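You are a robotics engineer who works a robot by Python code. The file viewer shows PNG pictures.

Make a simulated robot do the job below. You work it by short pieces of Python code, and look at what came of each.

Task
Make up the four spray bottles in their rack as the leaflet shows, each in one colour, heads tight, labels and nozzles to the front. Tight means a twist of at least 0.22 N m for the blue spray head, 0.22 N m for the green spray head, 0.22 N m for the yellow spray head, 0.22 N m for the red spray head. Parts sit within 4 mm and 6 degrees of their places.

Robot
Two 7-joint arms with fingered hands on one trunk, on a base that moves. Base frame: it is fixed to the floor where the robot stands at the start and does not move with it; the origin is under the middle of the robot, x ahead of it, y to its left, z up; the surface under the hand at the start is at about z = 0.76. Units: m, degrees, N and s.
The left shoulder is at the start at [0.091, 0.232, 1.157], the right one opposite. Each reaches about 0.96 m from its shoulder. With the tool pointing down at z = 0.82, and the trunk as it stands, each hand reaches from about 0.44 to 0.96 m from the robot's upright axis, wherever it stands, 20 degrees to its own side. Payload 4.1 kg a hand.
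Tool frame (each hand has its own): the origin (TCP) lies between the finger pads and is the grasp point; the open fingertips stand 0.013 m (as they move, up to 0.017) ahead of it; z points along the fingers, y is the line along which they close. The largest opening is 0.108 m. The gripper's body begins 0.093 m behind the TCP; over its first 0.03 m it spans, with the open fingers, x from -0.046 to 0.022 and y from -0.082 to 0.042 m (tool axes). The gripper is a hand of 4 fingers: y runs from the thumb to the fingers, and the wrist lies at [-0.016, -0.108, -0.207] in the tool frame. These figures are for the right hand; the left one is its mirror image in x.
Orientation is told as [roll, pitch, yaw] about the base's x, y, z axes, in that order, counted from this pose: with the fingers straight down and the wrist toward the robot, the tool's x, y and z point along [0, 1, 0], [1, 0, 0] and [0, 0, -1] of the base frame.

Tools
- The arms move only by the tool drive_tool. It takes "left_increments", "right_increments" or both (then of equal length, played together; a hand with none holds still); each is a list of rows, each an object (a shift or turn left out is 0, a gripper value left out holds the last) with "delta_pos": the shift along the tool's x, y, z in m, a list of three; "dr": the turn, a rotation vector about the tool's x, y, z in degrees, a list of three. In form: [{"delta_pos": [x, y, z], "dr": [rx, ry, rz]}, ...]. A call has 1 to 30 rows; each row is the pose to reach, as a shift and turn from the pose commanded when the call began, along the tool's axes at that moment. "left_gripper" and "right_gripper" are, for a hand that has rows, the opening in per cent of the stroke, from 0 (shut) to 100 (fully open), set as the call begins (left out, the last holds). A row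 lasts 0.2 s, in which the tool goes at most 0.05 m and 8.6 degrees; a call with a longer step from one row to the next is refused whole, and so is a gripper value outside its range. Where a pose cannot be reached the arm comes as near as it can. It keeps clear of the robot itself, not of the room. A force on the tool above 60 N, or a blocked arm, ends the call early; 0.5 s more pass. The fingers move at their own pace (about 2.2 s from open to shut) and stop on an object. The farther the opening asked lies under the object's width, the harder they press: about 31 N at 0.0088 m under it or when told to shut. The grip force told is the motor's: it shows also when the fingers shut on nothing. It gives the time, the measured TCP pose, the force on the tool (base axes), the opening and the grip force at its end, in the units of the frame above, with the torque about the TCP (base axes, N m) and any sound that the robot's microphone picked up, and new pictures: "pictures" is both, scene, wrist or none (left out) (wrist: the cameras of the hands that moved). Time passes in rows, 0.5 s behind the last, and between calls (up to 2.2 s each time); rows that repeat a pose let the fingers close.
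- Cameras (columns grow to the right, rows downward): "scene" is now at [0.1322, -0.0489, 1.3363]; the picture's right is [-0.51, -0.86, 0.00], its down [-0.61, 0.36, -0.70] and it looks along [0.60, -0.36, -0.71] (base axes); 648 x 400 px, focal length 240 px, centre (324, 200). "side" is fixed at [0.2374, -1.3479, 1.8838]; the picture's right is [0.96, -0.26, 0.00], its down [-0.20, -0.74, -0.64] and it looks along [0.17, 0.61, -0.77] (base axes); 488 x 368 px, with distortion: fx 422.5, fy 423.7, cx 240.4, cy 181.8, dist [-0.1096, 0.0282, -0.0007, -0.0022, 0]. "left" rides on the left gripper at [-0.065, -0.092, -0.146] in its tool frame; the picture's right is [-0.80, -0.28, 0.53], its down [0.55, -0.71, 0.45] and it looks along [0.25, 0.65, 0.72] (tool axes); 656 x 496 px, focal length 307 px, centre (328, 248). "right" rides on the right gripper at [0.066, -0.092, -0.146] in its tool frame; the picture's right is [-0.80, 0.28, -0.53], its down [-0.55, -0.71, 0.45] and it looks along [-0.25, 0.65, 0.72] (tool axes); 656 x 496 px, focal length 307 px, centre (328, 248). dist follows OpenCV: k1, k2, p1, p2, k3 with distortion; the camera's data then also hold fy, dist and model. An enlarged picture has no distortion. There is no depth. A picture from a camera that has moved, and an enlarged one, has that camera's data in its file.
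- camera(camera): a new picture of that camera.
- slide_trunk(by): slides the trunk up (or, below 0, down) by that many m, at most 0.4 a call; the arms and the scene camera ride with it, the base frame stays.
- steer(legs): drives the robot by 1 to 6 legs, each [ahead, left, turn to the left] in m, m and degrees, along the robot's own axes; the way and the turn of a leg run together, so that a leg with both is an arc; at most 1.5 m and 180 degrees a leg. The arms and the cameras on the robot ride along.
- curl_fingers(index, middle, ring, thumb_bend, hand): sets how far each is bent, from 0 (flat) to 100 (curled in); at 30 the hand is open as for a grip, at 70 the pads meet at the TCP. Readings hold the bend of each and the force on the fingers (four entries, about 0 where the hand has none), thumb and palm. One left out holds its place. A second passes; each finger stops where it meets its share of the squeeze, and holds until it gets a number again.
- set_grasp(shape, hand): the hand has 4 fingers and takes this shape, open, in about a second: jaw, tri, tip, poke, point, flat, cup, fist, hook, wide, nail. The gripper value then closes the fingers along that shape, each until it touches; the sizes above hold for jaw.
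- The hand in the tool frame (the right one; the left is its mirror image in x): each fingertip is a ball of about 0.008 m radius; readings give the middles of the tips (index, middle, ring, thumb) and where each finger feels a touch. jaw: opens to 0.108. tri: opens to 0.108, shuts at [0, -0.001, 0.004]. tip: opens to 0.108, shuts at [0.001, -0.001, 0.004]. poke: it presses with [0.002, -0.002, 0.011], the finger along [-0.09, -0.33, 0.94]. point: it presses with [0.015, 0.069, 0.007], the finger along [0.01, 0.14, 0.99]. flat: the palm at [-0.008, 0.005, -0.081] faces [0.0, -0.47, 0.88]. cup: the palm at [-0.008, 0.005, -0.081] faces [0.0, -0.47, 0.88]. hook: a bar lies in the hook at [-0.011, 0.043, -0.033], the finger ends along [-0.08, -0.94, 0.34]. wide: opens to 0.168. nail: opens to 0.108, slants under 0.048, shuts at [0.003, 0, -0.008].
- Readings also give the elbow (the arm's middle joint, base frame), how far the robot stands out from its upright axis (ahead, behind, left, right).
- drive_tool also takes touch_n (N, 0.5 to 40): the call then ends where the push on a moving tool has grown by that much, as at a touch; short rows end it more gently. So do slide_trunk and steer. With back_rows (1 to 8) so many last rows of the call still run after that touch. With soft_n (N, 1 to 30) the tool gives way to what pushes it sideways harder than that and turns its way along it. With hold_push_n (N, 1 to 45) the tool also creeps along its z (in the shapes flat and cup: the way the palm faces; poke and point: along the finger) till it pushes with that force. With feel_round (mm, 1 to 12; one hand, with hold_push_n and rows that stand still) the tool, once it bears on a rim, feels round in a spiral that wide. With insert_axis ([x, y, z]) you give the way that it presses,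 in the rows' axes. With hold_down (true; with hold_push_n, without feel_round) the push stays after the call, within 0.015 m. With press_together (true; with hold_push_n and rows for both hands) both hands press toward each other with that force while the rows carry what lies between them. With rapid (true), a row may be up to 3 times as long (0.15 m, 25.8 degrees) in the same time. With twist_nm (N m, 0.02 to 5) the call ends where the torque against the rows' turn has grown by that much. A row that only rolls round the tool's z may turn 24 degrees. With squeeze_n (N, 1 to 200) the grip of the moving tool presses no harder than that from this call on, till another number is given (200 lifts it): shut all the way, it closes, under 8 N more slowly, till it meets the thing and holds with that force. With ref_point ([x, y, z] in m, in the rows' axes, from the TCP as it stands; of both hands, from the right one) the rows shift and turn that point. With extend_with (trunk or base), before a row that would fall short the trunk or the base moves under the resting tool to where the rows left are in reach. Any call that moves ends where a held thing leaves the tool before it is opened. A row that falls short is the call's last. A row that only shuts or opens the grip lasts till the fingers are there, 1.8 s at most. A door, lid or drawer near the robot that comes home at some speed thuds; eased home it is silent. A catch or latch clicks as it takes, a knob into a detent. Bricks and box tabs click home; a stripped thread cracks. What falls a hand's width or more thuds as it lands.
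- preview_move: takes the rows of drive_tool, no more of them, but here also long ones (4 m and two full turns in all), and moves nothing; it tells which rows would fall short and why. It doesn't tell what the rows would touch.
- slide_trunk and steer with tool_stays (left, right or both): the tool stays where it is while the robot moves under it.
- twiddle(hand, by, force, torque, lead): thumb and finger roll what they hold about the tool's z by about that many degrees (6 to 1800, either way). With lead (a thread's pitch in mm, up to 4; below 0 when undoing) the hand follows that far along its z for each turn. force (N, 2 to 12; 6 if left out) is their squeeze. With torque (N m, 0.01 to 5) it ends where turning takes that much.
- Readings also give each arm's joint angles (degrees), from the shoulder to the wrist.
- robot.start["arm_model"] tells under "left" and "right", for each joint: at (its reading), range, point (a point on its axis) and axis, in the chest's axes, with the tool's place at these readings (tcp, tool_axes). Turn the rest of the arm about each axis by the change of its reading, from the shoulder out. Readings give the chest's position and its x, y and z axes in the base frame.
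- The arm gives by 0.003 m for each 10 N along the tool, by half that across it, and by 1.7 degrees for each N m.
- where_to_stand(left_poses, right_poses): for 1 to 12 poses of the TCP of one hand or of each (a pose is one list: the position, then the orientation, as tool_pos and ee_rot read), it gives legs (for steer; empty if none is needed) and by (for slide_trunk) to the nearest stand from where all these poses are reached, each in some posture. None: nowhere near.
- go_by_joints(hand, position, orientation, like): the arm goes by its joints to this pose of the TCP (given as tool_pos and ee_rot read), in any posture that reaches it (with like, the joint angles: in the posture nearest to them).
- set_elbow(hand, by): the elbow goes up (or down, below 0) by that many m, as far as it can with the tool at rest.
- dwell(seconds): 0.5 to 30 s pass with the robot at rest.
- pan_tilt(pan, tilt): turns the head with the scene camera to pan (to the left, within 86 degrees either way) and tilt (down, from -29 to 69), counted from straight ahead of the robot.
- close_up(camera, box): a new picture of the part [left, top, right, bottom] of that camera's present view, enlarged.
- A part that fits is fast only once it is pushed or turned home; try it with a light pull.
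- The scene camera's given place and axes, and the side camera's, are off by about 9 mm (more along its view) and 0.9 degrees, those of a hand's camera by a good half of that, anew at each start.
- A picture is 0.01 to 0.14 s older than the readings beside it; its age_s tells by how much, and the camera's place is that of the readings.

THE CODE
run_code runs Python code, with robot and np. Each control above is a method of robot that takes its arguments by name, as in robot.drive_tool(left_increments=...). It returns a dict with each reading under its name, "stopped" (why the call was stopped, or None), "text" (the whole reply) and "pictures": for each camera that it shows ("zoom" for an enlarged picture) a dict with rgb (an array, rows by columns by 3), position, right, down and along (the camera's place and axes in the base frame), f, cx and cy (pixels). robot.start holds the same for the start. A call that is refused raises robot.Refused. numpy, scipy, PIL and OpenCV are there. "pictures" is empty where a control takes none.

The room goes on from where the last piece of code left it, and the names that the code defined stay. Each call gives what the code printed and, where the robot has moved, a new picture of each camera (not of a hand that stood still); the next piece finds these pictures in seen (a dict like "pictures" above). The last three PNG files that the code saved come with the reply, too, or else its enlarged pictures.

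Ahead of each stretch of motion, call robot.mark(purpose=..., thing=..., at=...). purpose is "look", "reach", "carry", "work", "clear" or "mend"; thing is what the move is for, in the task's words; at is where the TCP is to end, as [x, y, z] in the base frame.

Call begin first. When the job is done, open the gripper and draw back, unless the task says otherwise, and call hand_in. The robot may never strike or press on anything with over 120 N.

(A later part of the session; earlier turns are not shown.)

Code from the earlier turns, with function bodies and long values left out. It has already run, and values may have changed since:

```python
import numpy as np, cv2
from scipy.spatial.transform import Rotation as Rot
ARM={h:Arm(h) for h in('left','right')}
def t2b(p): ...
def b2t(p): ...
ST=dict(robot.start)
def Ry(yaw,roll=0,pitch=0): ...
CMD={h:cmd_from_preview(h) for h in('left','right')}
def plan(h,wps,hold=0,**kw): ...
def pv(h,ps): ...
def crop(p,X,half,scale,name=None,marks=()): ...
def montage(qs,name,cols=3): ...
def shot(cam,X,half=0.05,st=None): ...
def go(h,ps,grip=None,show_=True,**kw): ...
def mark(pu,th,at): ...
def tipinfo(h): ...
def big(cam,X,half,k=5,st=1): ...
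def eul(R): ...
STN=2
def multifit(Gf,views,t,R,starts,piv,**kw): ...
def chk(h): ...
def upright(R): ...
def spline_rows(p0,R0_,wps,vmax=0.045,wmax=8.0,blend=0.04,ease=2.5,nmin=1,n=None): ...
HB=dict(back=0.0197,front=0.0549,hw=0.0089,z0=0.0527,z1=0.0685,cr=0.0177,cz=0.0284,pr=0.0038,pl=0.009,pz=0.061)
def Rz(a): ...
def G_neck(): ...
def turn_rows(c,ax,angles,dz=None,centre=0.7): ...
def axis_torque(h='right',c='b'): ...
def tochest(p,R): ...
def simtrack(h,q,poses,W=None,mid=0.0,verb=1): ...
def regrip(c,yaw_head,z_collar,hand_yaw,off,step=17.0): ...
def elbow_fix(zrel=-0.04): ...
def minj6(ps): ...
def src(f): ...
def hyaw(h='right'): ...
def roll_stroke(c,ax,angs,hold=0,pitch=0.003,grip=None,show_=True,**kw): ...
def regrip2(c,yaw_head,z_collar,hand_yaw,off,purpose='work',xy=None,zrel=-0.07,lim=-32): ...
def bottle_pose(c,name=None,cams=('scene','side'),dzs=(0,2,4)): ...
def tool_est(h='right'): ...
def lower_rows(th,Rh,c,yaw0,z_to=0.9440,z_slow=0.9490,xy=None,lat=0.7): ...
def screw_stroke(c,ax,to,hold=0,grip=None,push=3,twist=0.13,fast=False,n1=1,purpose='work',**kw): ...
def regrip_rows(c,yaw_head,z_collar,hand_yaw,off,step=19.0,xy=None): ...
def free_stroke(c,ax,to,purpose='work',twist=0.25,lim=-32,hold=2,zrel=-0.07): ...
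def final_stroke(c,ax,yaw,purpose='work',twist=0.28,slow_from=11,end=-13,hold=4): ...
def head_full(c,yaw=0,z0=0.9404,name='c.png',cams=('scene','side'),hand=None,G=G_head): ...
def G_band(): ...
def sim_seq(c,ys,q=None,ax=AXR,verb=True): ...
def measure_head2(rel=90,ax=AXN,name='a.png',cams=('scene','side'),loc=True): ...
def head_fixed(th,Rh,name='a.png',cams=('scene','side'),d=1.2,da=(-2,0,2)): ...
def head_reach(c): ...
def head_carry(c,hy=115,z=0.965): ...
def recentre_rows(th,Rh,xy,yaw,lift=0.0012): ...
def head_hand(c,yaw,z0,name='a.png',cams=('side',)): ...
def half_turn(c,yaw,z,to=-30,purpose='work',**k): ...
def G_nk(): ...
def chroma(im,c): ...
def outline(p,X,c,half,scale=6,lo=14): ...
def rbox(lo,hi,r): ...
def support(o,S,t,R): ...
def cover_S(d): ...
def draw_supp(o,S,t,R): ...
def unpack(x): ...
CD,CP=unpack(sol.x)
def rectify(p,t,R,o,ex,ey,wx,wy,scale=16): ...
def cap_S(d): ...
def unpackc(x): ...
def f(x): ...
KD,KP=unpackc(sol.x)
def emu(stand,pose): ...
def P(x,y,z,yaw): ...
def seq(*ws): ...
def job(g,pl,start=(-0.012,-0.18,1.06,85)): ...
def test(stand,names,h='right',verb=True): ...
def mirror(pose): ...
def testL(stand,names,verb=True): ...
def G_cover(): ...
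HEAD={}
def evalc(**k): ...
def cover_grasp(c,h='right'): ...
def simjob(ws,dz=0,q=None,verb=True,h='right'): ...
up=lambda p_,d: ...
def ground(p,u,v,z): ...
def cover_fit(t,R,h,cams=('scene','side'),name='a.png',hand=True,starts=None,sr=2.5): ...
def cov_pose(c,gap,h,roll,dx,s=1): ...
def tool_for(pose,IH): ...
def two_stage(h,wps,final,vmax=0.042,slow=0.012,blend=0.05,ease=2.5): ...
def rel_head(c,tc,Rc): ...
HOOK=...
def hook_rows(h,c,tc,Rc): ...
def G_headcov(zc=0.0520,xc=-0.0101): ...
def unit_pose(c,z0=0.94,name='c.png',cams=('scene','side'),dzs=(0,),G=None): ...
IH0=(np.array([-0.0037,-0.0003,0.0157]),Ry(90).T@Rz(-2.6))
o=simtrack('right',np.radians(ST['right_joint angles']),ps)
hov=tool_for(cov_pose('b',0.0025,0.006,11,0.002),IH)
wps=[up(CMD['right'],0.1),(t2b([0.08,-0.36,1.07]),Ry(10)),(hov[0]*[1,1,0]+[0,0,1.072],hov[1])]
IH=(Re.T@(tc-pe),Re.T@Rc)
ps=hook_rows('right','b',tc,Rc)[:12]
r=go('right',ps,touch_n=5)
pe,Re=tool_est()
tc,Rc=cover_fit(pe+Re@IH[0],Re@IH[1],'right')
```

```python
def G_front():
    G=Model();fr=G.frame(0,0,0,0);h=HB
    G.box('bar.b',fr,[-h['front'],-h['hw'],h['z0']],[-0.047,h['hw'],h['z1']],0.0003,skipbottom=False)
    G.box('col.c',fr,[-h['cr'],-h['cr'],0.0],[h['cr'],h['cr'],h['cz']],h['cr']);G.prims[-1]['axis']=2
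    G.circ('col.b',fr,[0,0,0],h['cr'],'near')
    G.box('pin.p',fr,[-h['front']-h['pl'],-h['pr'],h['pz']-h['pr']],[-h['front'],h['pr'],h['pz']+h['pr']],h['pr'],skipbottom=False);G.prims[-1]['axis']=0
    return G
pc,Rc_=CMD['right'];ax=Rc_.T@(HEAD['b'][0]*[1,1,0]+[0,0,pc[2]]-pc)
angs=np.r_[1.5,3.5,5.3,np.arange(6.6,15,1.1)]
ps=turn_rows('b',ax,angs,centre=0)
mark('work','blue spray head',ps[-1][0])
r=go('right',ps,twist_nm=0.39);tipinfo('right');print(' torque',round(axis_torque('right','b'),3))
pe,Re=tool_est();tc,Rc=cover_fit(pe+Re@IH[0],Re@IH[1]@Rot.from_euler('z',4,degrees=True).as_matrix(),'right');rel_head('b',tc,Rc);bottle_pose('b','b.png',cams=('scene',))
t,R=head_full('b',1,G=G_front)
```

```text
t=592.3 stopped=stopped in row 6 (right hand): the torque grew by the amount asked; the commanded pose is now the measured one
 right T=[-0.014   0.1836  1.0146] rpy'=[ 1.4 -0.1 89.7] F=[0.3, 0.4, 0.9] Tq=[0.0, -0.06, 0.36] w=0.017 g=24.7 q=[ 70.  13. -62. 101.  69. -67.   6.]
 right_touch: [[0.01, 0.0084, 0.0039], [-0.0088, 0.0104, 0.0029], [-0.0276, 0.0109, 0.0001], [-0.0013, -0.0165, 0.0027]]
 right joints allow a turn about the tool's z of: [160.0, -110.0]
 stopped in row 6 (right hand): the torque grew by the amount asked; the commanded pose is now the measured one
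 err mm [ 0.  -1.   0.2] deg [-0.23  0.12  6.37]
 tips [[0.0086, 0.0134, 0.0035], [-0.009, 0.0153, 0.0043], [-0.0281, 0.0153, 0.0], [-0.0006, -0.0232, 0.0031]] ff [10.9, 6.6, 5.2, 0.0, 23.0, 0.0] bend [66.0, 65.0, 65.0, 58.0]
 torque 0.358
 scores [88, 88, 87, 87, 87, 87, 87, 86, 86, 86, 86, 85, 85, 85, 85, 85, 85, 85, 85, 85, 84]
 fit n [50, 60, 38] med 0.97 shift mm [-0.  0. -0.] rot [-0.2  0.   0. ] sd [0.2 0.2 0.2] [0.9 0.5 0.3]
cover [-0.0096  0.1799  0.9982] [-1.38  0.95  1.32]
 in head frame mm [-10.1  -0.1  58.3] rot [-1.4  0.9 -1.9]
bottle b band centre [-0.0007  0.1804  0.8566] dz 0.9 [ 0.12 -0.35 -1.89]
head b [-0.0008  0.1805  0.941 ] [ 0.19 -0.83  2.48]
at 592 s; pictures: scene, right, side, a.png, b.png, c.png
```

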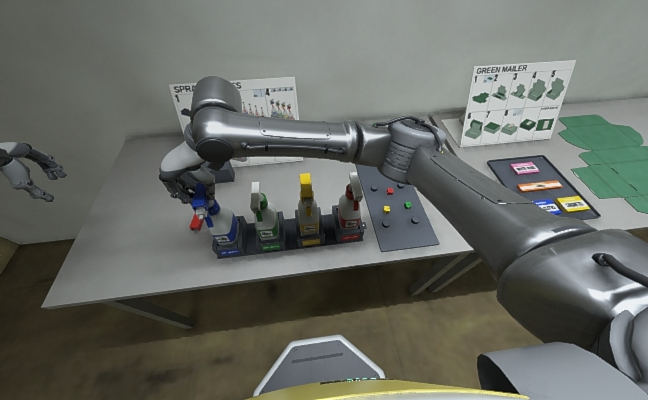

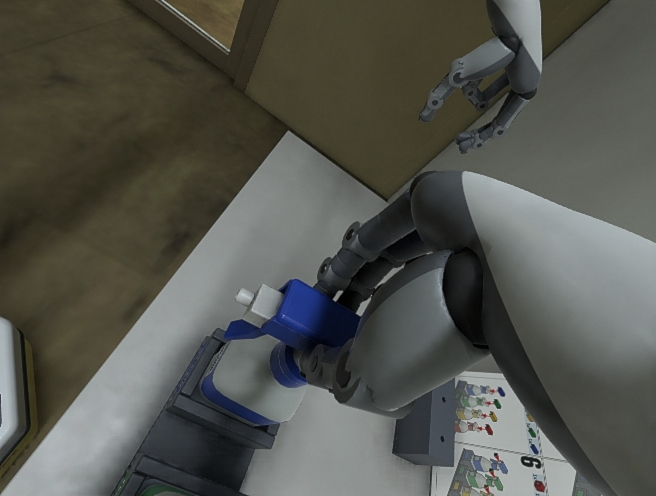

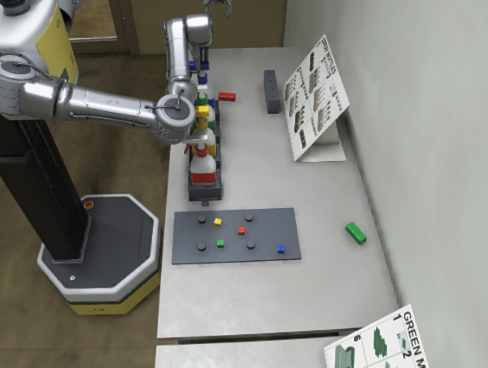

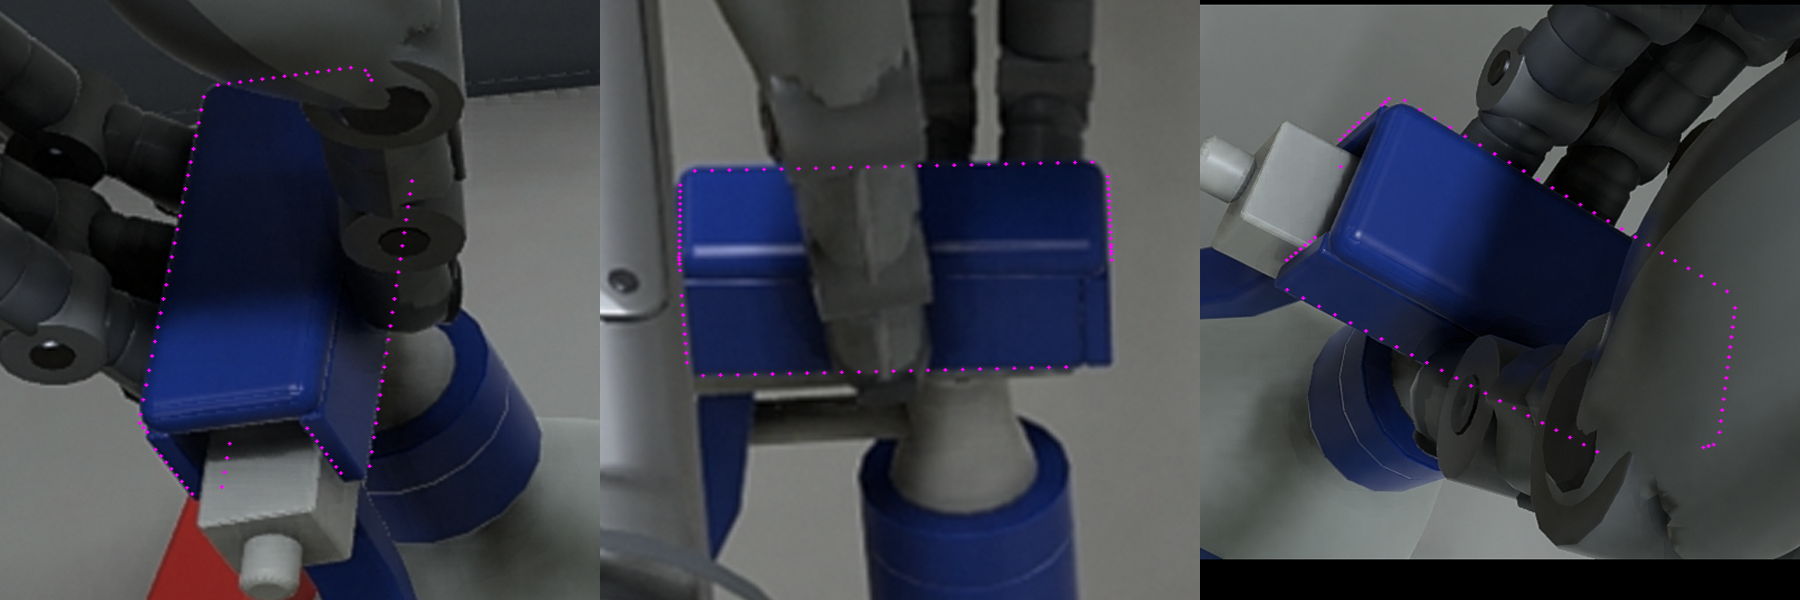

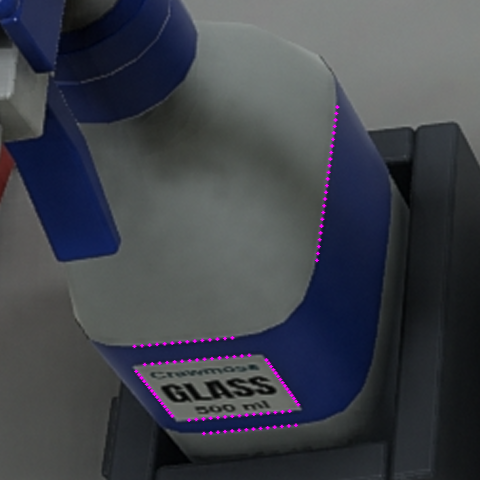

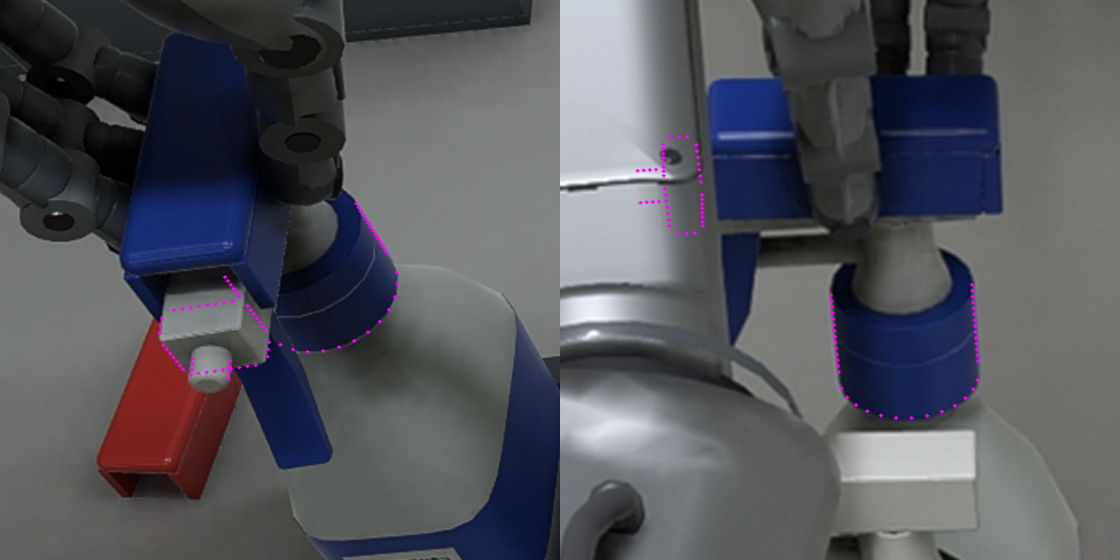

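```python
angs=-np.array([2,3.8,4.6,4.6,4.6,4.6,4.6,4.6]);dz=-np.array([0,0.3,1.5,3.2,5,6.5,8,9.5])*1e-3
ps=turn_rows('b',ax,angs,dz=dz,centre=0)
mark('carry','blue cover',ps[-1][0])
r=go('right',ps,touch_n=6);chk('right')
t,R=unit_pose('b');bottle_pose('b',None,cams=('scene',))
```

```text
t=594.8 stopped=stopped in row 8 (right hand): the force on the tool changed by as much as was asked; the commanded pose now lies on the row's line, as far along as the tool got
 right T=[-0.0137  0.1822  1.008 ] rpy'=[ 1.4  0.  93.9] F=[-0.2, 0.2, 0.8] Tq=[0.06, -0.06, 0.05] w=0.017 g=25.0 q=[ 70.  13. -62. 100.  72. -66.  -1.]
 right_touch: [[0.0093, 0.0103, 0.0039], [-0.009, 0.0098, 0.0037], [-0.0287, 0.0088, 0.0004], [-0.0014, -0.017, 0.0031]]
 right joints allow a turn about the tool's z of: [170.0, -110.0]
 heard: snap
 stopped in row 8 (right hand): the force on the tool changed by as much as was asked; the commanded pose now lies on the row's line, as far along as the tool got
 err mm [0.9 0.1 3.6] deg [-0.2  -0.01 -0.32]
 cam-cmd [1.8 0.1 0.9] [-0.28 -0.05 -0.19] read-cmd [0.9 0.2 0.7] [-0.2  -0.01 -0.32]
unit b [0.0001 0.1807 0.94  ] [0.12 0.08 3.02]
bottle b band centre [-0.0003  0.1803  0.8567] dz 0.9 [ 0.12  0.02 -1.84]
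at 595 s; pictures: scene, right, side, c.png
```

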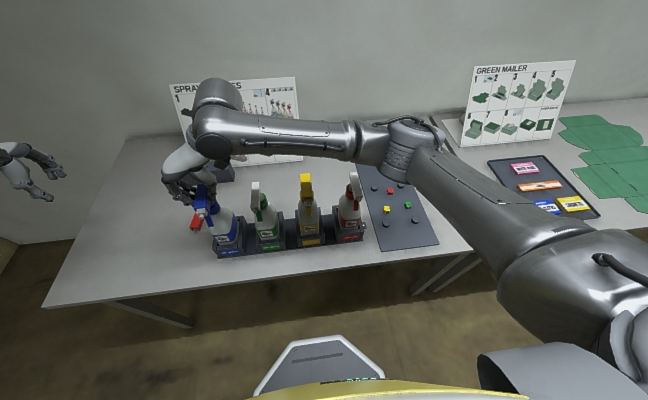

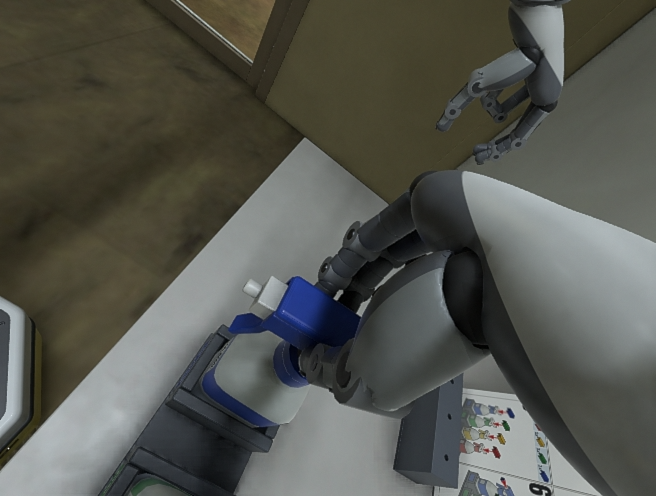

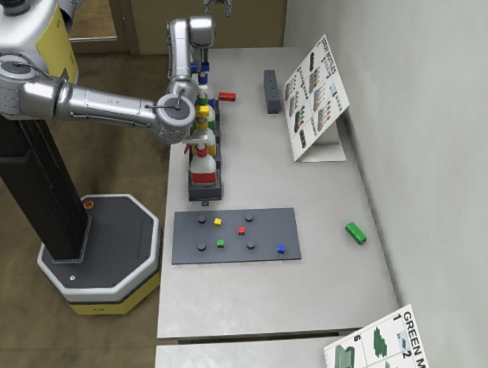

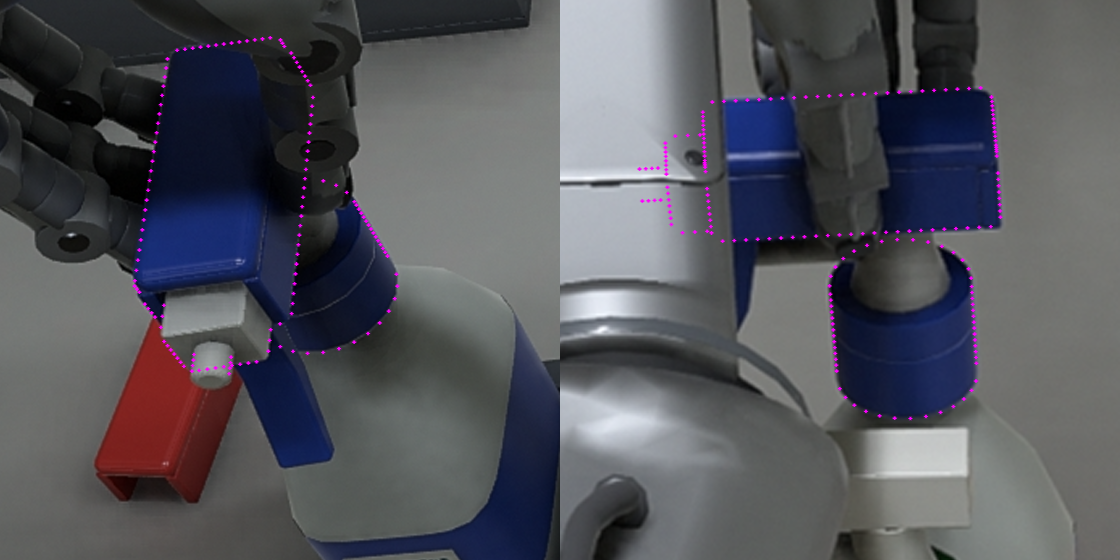

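```python
print(CMD['right'][0],b2t(CMD['right'][0]));p0=CMD['right']
mark('work','blue cover',p0[0]+[0,0,0.004])
r=go('right',[up(p0,0.0015),up(p0,0.003),up(p0,0.004)])
tb,Rb=unit_pose('b',dzs=(0,2,4))
```

```text
[ 0.4361 -0.0987  1.0073] [-0.0147  0.1821  1.0073]
t=595.9 stopped=None
 right T=[-0.0141  0.1817  1.0114] rpy'=[ 1.4  0.  93.9] F=[0.1, 0.2, -0.5] Tq=[0.04, -0.08, 0.02] w=0.017 g=24.3 q=[ 70.  13. -62. 100.  72. -67.  -0.]
 right_touch: [[0.0095, 0.0101, 0.004], [-0.0085, 0.0104, 0.0041], [-0.0286, 0.0088, 0.0002], [-0.0016, -0.0171, 0.0024]]
 right joints allow a turn about the tool's z of: [170.0, -110.0]
 err mm [ 0.5 -0.3  0.1] deg [-0.2  -0.01 -0.32]
unit b [-0.0005  0.1806  0.9424] [0.09 0.01 3.12]
at 596 s; pictures: scene, side, c.png
```

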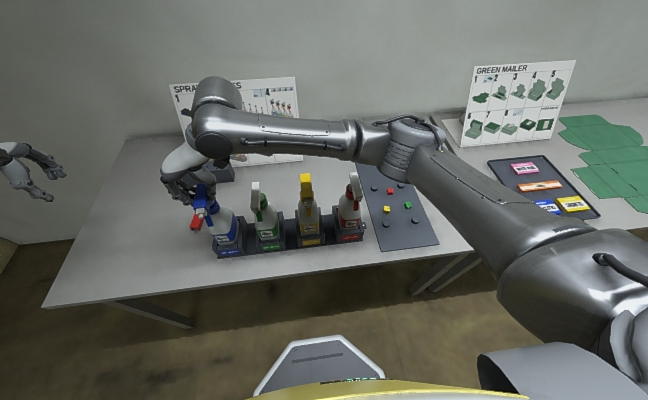

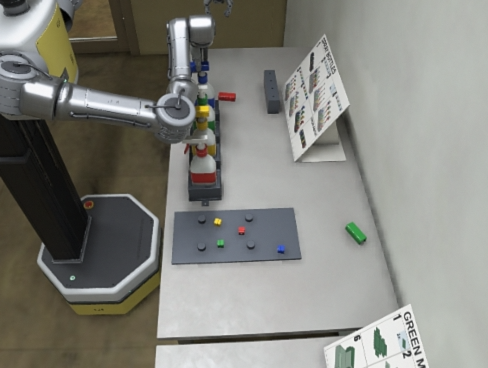

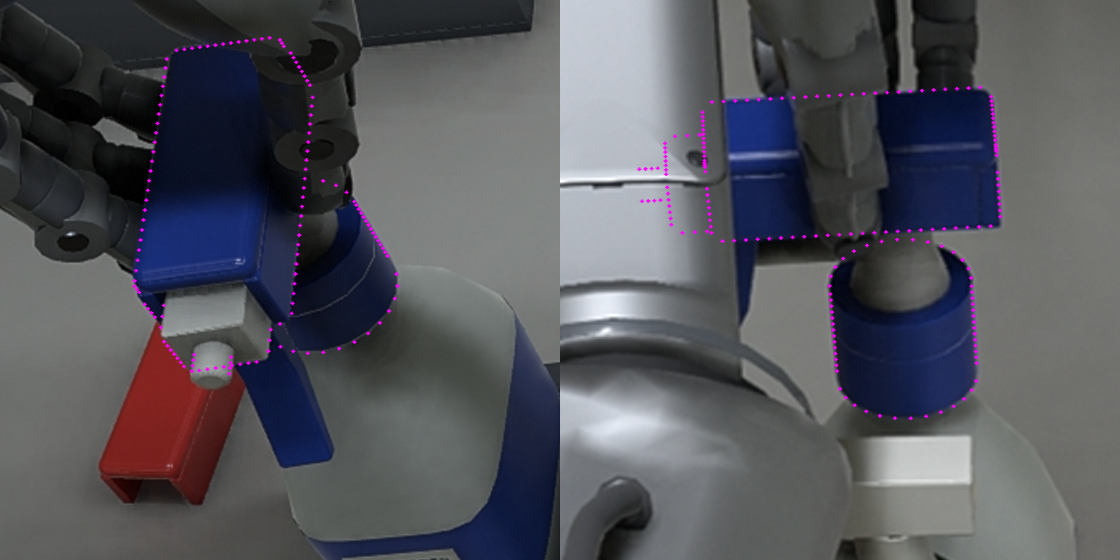

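```python
pd=up(CMD['right'],-0.0043);sv=CMD['right']
wps=[up(pd,0.07),P(-0.06,-0.10,1.12,60),P(-0.08,-0.48,1.11,10),P(-0.20,-0.72,1.07,-35)]
psPark=spline_rows(*pd,wps,vmax=0.048,wmax=8.2,blend=[0.035,0.15,0.15,0.1])
pv('right',psPark)
o=simtrack('right',np.radians(ST['right_joint angles']),psPark)
for (q,e,el),p_ in zip(o,psPark):print(b2t(p_[0]).round(3),q.round(0))
```

```text
24 rows: right hand would fall short: row 10, 11, 12, 13, 14, 15, 16, 17, 18, 19, 20, 21, 22, 23, 24 (row 10: joint 3, 4 at its end (1 is at the shoulder); short by 0.025 m and 3.0 degrees; another posture of the arm reaches the last pose; with extend_with the robot looks for a place from which the rows are in reach)
[-0.015  0.182  1.018] [ 70.  13. -61. 100.  74. -67.  -1.]
[-0.015  0.181  1.051] [ 73.  14. -59. 101.  76. -69.   0.]
[-0.02   0.15   1.082] [ 73.  19. -57. 108.  76. -72.   7.]
[-0.027  0.103  1.089] [ 70.  25. -55. 117.  73. -73.  15.]
[-0.035  0.056  1.096] [ 68.  31. -53. 125.  71. -75.  22.]
[-0.042  0.009  1.103] [ 65.  37. -51. 132.  70. -77.  27.]
[-0.049 -0.038  1.108] [ 62.  44. -48. 138.  70. -78.  32.]
[-0.054 -0.086  1.113] [ 49.  37. -30. 143.  68. -97.  30.]
[-0.059 -0.133  1.115] [  42.   27.  -15.  143.   67. -114.   25.]
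[-0.063 -0.181  1.117] [  39.   32.   -9.  143.   70. -114.   25.]
[-0.067 -0.229  1.116] [  35.   37.   -2.  143.   73. -114.   25.]
[-0.069 -0.277  1.115] [  30.   41.    5.  143.   74. -114.   24.]
[-0.072 -0.325  1.114] [  25.   44.   12.  143.   74. -114.   23.]
[-0.075 -0.373  1.112] [  20.   46.   18.  143.   73. -114.   22.]
[-0.082 -0.42   1.11 ] [  14.   47.   25.  143.   71. -114.   21.]
[-0.092 -0.467  1.106] [   9.   47.   30.  143.   67. -114.   21.]
[-0.105 -0.513  1.102] [   5.   46.   36.  142.   64. -114.   20.]
[-0.121 -0.558  1.096] [   1.   46.   40.  139.   60. -113.   19.]
[-0.141 -0.601  1.09 ] [  -2.   45.   44.  137.   56. -113.   18.]
[-0.162 -0.643  1.083] [  -5.   45.   48.  134.   52. -111.   17.]
[-0.181 -0.681  1.076] [  -7.   44.   51.  130.   48. -110.   17.]
[-0.193 -0.707  1.072] [  -8.   44.   52.  127.   45. -109.   17.]
[-0.199 -0.718  1.07 ] [  -8.   44.   53.  126.   44. -108.   17.]
[-0.2  -0.72  1.07] [  -8.   44.   53.  126.   44. -108.   17.]
at 596 s; pictures: scene, side
```

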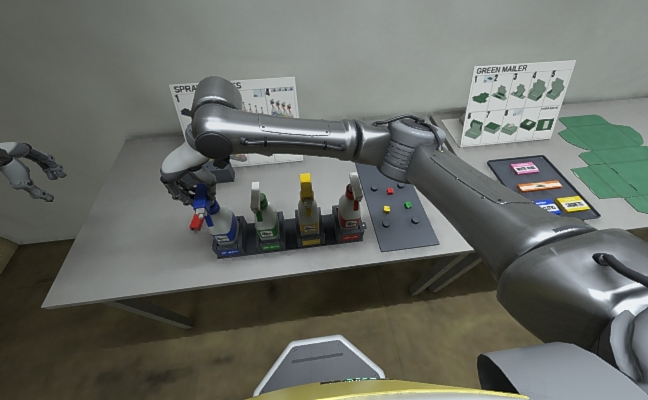

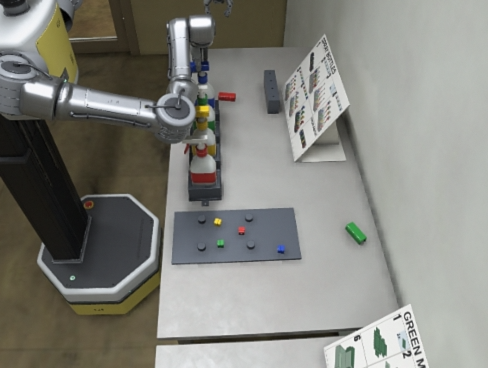

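```python
for wps in ([up(pd,0.07),P(0.10,-0.10,1.08,55),P(0.10,-0.50,1.06,5),P(-0.17,-0.80,1.05,-45)],
            [up(pd,0.07),P(0.10,-0.10,1.08,65),P(0.08,-0.50,1.06,25),P(-0.17,-0.78,1.05,-15)]):
    psPark=spline_rows(*pd,wps,vmax=0.048,wmax=8.2,blend=[0.035,0.2,0.2,0.1])
    pv('right',psPark)
    o=simtrack('right',np.radians(ST['right_joint angles']),psPark)
    for (q,e,el),p_ in list(zip(o,psPark))[::3]:print(b2t(p_[0]).round(3),q.round(0))
```

```text
27 rows: every row is in reach
[-0.015  0.182  1.018] [ 70.  13. -61. 100.  74. -67.  -1.]
[0.017 0.104 1.078] [ 71.  24. -55. 109.  74. -72.   9.]
[ 0.067 -0.031  1.079] [ 63.  40. -50. 117.  70. -73.  18.]
[ 0.094 -0.173  1.075] [ 54.  55. -44. 122.  67. -72.  25.]
[ 0.1   -0.316  1.069] [ 43.  69. -37. 122.  65. -68.  30.]
[ 0.077 -0.458  1.063] [ 29.  84. -29. 121.  64. -60.  38.]
[ 0.014 -0.587  1.057] [  1. 105. -19. 119.  63. -40.  55.]
[-0.078 -0.697  1.053] [  9. 125. -55. 117.  41. -15.  92.]
[-0.16  -0.788  1.05 ] [ 20. 128. -77. 111.  35. -10. 104.]
26 rows: every row is in reach
[-0.015  0.182  1.02 ] [ 70.  13. -61. 100.  74. -67.  -1.]
[0.02  0.097 1.078] [ 70.  25. -55. 109.  76. -72.   6.]
[ 0.068 -0.039  1.078] [ 63.  41. -49. 115.  76. -72.   9.]
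[ 0.09  -0.181  1.075] [ 54.  57. -42. 120.  76. -69.  10.]
[ 0.088 -0.325  1.069] [ 43.  72. -35. 120.  79. -64.  10.]
[ 0.059 -0.465  1.062] [ 27.  88. -27. 118.  83. -52.  11.]
[-0.007 -0.592  1.057] [  4. 113. -25. 116.  95. -25.  12.]
[-0.1   -0.702  1.053] [ 15. 126. -53. 113. 122. -11.  -6.]
[-0.168 -0.778  1.05 ] [ 30. 127. -73. 106. 136. -13. -19.]
at 596 s; pictures: scene, side
```

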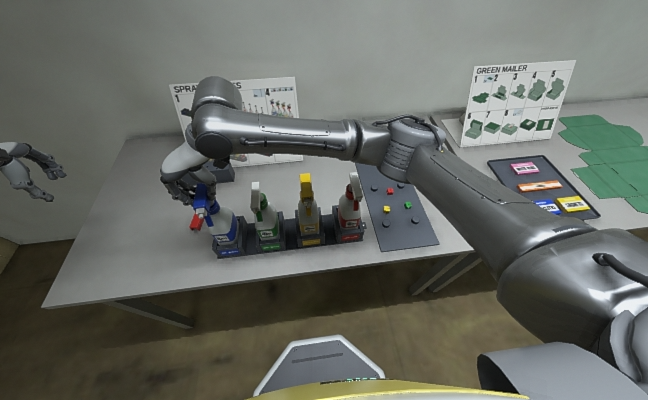

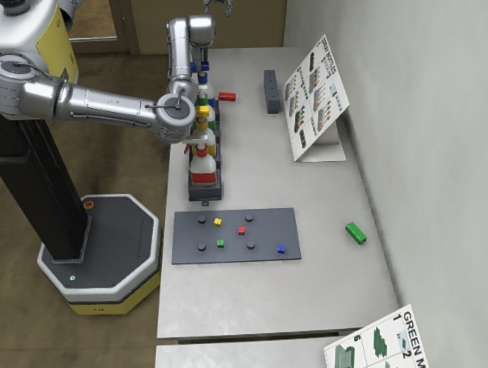

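```python
p1=CMD['right']
mark('work','blue cover',pd[0])
r=go('right',[up(p1,-0.002),up(p1,-0.0036),pd])
mark('clear','blue cover',pd[0])
r=go('right',[pd],grip=46)
tb,Rb=unit_pose('b')
```

```text
t=597.0 stopped=None
 right T=[-0.0148  0.1815  1.007 ] rpy'=[ 1.4 -0.1 94. ] F=[-0.7, 0.7, 5.0] Tq=[0.07, -0.06, 0.07] w=0.0175 g=24.6 q=[ 70.  13. -62. 100.  72. -66.  -1.]
 right_touch: [[0.0093, 0.0105, 0.0034], [-0.0096, 0.0103, 0.004], [-0.028, 0.0088, 0.0003], [-0.0008, -0.0168, 0.0023]]
 right joints allow a turn about the tool's z of: [170.0, -110.0]
 err mm [-0.1 -0.6  0. ] deg [-0.1  -0.   -0.22]
t=598.9 stopped=None
 right T=[-0.0146  0.1817  1.0069] rpy'=[ 1.5 -0.1 93.9] F=[1.0, -0.3, 0.0] Tq=[0.0, 0.01, 0.02] w=0.0491 g=0.1 q=[ 70.  13. -62. 100.  72. -67.  -0.]
 left_mean force: [0.17, 0.05, -0.1]
 right_mean force: [-0.02, 0.34, 0.37]
 right joints allow a turn about the tool's z of: [170.0, -110.0]
 err mm [ 0.  -0.3 -0.1] deg [-0.11  0.1  -0.32]
unit b [-0.0004  0.1808  0.9401] [ 0.4  -0.02  2.99]
at 599 s; pictures: scene, right, side, c.png
```

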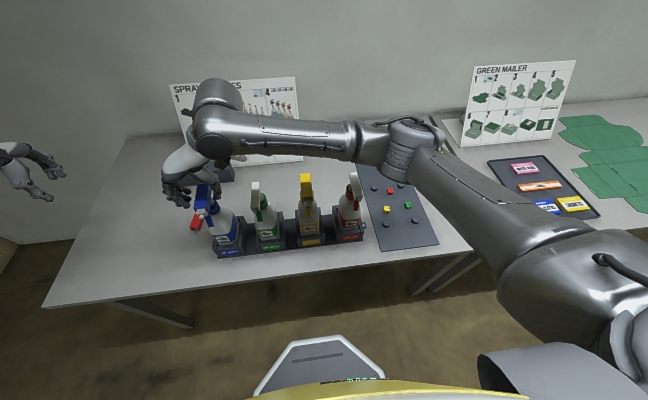

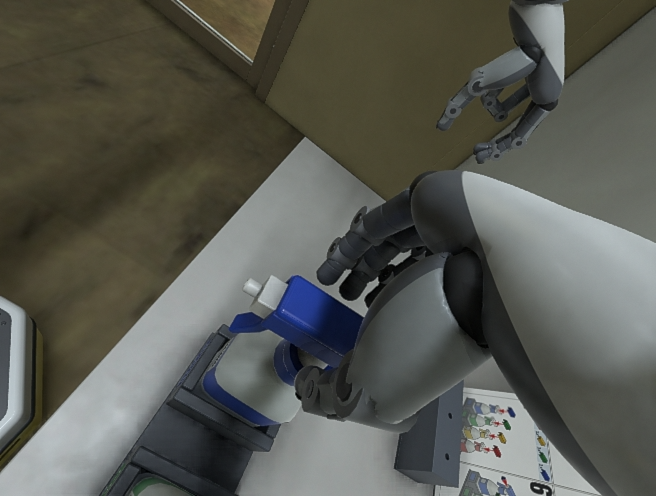

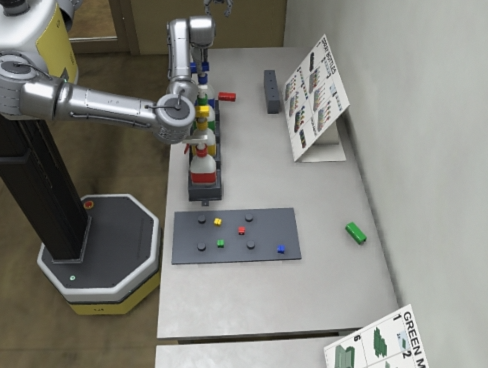

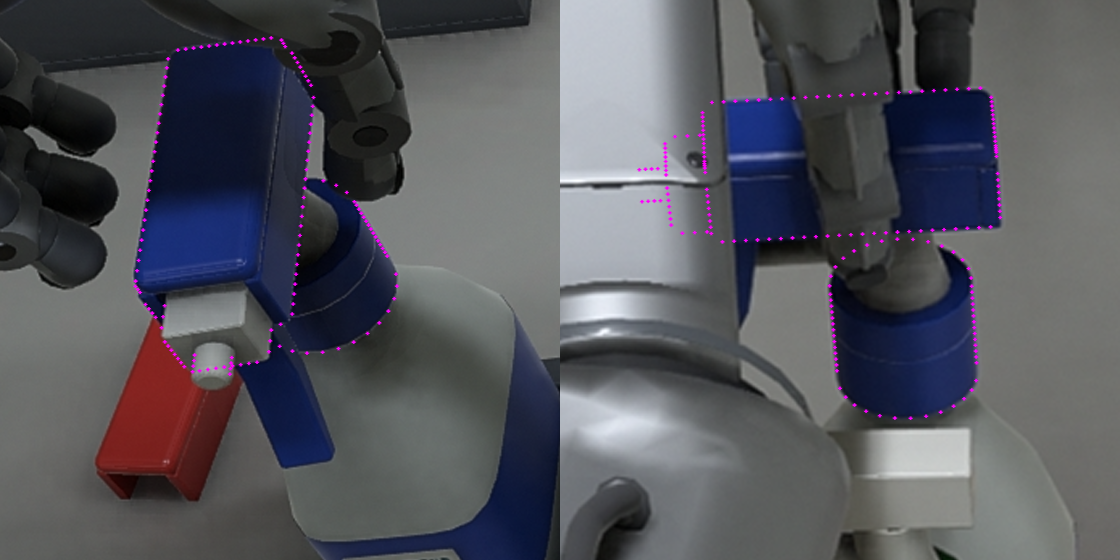

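```python
HEAD['b']=(tb*[1,1,0]+[0,0,0.94],upright(Rb))
wps=[up(pd,0.07),P(0.10,-0.10,1.08,60),P(0.09,-0.44,1.07,20),P(-0.03,-0.60,1.07,-5)]
psPark=plan('right',wps,vmax=0.048,wmax=8.2,blend=[0.035,0.2,0.15,0.1])
if pv('right',psPark):
    mark('clear','blue cover',psPark[-1][0])
    r=go('right',psPark)
```

```text
22 rows: every row is in reach
t=604.4 stopped=None
 right T=[-0.0294 -0.6008  1.0708] rpy'=[-0.2  0.2 -5.1] F=[0.2, 0.2, -0.2] Tq=[0.01, 0.0, 0.01] w=0.0495 g=0.0 q=[  5. 124. -37. 124.  62. -17.  60.]
 right joints allow a turn about the tool's z of: [130.0, 0.0]
 err mm [ 0.6 -0.8  0.8] deg [-0.18  0.22 -0.11]
at 604 s; pictures: scene, right, side
```

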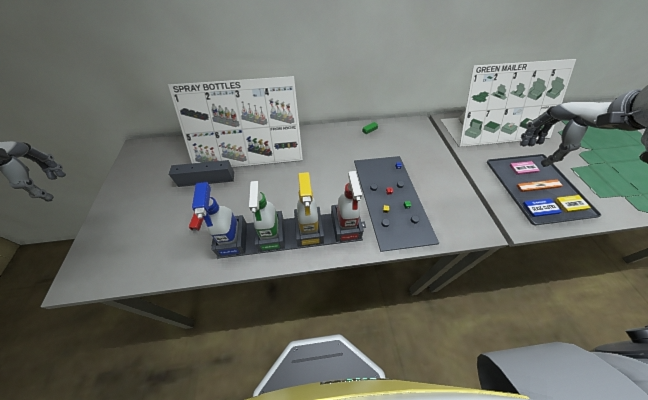

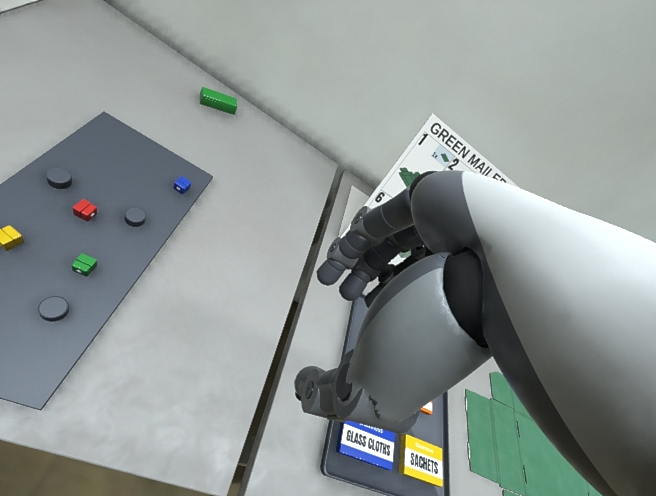

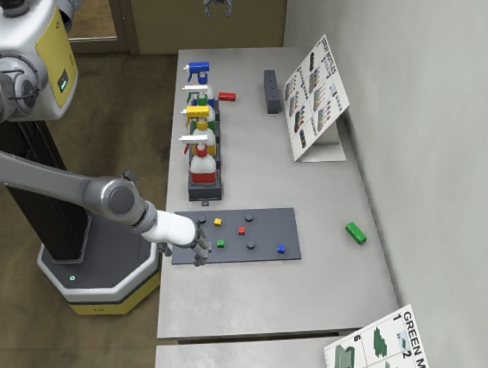

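```python
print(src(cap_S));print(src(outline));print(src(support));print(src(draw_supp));print(KD);print({c:(b2t(KP[c][0]),eul(KP[c][1])) for c in KP})
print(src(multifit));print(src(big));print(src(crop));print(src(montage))
```

```text
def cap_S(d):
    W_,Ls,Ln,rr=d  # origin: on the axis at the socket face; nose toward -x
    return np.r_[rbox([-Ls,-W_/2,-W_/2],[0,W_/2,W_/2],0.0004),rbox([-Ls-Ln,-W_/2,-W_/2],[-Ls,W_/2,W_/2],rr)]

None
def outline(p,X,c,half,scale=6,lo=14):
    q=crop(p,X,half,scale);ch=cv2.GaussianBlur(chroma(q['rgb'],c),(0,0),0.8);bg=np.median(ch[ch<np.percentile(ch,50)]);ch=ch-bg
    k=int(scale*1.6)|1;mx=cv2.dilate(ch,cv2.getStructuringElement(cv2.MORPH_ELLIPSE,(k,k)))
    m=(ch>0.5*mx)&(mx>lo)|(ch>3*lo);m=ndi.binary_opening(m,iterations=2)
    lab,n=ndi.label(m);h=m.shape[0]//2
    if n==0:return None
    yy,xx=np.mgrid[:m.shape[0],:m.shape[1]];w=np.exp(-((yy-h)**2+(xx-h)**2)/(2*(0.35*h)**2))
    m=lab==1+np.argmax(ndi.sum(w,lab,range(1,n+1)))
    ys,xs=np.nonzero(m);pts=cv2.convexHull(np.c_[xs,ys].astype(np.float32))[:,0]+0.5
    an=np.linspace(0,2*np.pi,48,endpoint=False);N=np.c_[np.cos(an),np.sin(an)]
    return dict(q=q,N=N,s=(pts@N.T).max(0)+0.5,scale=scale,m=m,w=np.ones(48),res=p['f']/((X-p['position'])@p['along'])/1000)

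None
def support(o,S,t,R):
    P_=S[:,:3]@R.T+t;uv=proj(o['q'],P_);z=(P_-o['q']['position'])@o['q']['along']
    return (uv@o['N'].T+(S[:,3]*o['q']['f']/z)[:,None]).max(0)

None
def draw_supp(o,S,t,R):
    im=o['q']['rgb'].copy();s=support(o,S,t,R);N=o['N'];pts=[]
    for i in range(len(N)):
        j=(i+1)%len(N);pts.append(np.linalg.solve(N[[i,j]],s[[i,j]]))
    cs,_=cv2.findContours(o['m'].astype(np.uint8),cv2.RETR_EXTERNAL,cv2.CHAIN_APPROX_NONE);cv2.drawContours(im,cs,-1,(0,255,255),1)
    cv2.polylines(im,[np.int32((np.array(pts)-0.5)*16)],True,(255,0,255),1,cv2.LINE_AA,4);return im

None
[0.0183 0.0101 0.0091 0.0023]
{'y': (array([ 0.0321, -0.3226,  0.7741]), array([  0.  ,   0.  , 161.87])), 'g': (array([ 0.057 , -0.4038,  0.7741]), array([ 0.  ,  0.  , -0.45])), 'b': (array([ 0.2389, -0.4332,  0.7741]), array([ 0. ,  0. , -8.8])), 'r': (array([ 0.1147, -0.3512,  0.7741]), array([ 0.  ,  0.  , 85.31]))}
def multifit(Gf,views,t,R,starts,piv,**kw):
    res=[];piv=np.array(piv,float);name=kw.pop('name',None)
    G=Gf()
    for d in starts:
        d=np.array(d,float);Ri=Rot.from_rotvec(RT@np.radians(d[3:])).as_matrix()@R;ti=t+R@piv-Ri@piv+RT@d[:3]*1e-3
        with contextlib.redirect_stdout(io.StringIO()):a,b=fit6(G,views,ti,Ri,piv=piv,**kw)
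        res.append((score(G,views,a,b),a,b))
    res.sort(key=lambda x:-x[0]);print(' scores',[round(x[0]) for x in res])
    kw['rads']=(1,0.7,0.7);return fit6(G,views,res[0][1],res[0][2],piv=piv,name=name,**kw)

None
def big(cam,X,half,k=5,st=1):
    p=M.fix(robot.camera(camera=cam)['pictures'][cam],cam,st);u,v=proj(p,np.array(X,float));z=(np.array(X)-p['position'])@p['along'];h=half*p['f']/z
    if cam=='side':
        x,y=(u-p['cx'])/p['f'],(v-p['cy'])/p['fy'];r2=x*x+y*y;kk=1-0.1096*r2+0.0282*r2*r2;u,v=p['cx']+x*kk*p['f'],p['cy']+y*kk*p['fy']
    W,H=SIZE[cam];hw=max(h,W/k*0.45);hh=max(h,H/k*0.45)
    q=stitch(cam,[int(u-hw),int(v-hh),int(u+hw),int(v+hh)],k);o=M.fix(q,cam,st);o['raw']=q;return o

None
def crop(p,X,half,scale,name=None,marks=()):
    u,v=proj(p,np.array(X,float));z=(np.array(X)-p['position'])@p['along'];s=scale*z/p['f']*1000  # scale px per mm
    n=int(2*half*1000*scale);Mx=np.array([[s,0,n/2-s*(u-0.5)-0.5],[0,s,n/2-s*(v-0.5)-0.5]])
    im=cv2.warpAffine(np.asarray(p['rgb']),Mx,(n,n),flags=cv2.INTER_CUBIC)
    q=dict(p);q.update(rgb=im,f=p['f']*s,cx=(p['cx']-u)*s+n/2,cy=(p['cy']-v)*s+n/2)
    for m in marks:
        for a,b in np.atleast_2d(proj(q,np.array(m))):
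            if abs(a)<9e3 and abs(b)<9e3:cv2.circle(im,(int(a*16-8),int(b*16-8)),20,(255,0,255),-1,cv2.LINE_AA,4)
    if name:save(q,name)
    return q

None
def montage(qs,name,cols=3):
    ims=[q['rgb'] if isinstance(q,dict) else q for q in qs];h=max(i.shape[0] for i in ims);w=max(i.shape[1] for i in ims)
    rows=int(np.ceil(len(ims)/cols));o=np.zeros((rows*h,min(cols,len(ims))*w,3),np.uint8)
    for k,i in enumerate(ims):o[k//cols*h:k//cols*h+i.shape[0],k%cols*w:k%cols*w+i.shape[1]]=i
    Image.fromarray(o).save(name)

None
at 604 s; pictures: none, as the robot has not moved
```

```python
ims=[];SC=cap_S(KD)
for c in 'ygrb':
    t,R=KP[c];X=t+R@[-0.0095,0,0]
    p_=shot('right',X,0.03,STN)
    q=crop(p_,X,0.025,8,marks=[t+R@[-0.0192,0,0]])
    ims.append(q)
t,R=CP['g'];p_=shot('right',t,0.06,STN);ims.append(crop(p_,t+[0,0,0.011],0.05,4))
t,R=CP['r'];p_=big('scene',t,0.06,6,STN);ims.append(crop(p_,t+[0,0,0.011],0.05,4))
montage(ims,'a.png',3)
tr,Rr=cover_fit(*CP['r'],'left',hand=False,name='b.png');print(b2t(CP['r'][0]),eul(CP['r'][1]))
```

```text
scores [105, 105, 105, 105, 105, 105, 105, 105, 105, 105, 105, 105, 105, 105, 104, 104, 104, 104, 104, 104, 103]
 fit n [61, 62] med 0.15 shift mm [ 0.1 -0.   0. ] rot [-0.2 -0.3 -0.3] sd [0.2 0.2 0.3] [1.2 0.7 0.6]
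cover [0.0884 0.3015 0.7576] [-0.11 -0.34 -9.88]
[0.0879 0.3013 0.7578] [ 0.   -0.   -9.65]
at 604 s; pictures: a.png, b.png
```

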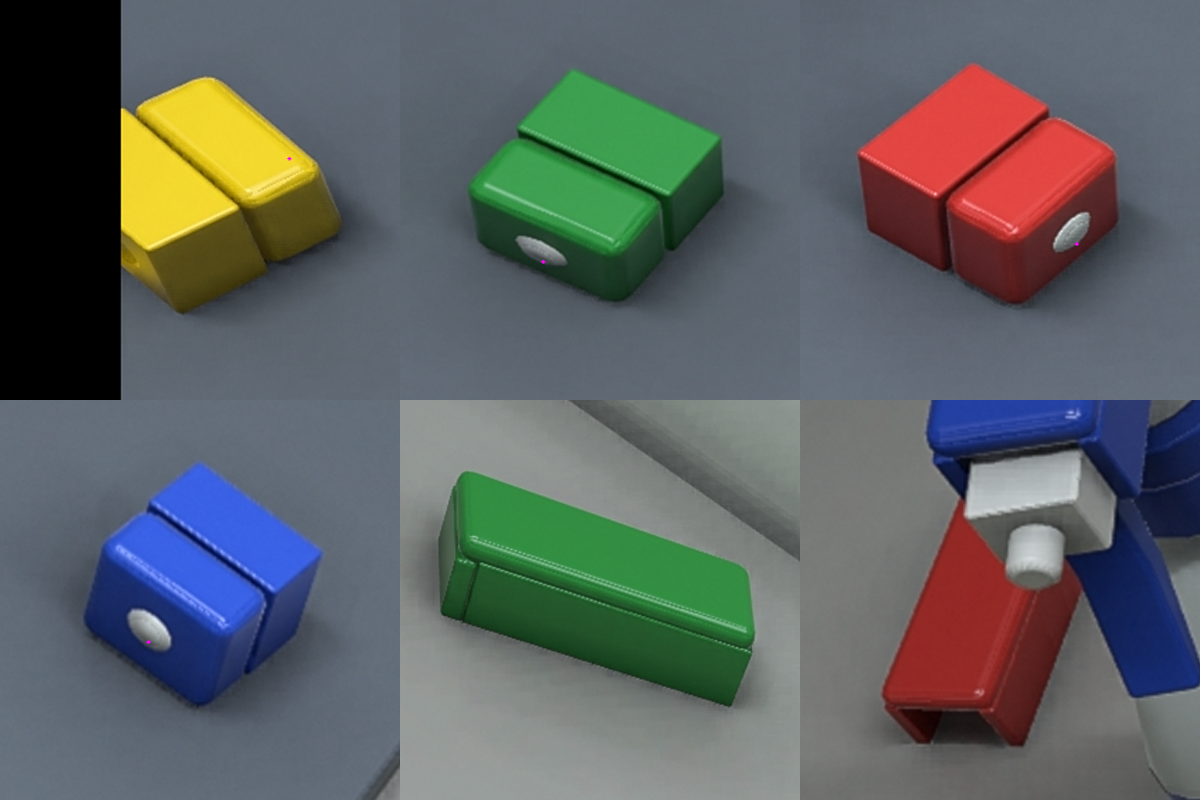

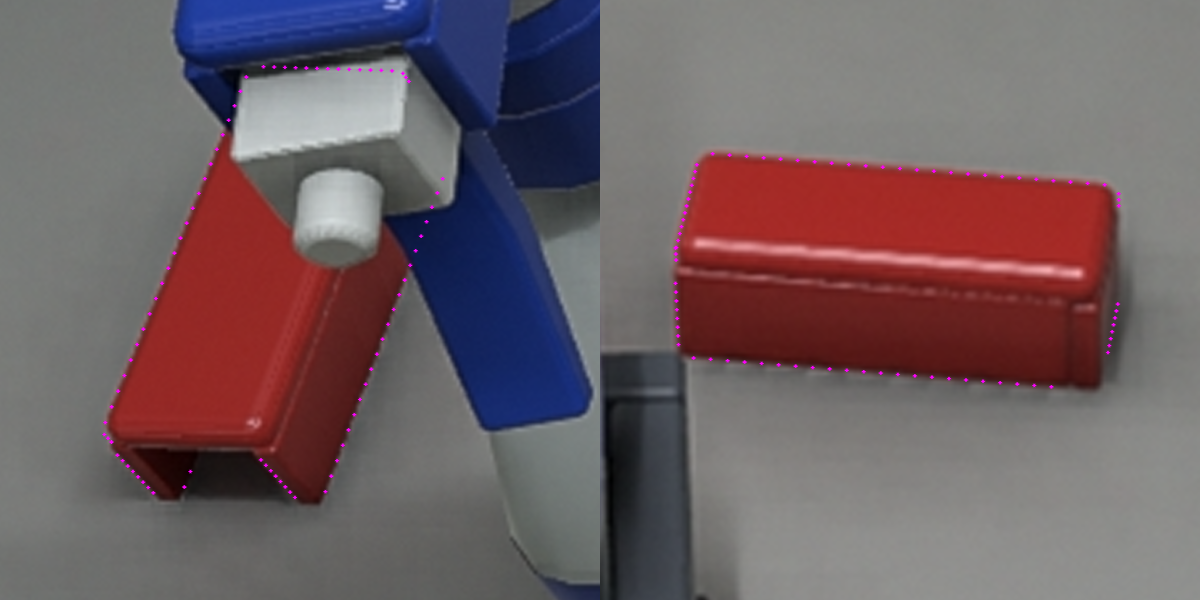

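```python
import inspect
CP['r']=(tr*[1,1,0]+[0,0,CP['r'][0][2]],upright(Rr))
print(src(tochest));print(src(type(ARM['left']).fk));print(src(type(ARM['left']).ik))
print([ (j['range']) for j in robot.start['arm_model']['left']['joints']] if 'joints' in robot.start['arm_model']['left'] else robot.start['arm_model']['left'].keys())
print(b2t(CMD['left'][0]),hyaw(CMD['left'][1]) if True else 0)
print(HOOK,IH,eul(IH[1]))
```

```text
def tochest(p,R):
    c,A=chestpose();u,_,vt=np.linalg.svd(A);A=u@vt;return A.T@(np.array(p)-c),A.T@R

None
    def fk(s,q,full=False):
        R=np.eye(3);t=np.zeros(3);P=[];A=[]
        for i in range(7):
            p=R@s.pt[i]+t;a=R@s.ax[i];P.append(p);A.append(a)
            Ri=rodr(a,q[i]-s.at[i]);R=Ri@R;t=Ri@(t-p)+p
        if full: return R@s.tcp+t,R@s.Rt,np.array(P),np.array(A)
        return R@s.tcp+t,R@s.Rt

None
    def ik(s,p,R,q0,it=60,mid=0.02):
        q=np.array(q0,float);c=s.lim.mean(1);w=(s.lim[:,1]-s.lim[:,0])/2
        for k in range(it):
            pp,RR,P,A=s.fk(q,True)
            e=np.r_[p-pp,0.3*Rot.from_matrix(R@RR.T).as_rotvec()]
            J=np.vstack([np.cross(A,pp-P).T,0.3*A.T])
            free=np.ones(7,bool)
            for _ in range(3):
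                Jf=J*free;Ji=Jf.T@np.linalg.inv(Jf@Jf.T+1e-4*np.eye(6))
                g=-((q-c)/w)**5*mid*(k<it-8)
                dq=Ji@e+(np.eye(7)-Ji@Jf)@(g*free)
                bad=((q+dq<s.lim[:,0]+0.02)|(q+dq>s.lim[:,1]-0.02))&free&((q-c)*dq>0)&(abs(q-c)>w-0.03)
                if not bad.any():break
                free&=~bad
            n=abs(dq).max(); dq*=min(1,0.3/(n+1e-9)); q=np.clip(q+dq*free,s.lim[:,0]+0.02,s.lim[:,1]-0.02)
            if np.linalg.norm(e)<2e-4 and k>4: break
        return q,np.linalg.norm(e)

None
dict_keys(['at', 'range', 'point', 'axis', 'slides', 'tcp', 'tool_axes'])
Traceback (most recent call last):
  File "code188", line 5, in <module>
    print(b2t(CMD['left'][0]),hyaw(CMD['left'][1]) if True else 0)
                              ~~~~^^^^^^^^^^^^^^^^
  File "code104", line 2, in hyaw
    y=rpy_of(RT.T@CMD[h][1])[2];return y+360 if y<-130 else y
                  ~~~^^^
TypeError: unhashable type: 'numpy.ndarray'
at 604 s; pictures: none, as the robot has not moved
```

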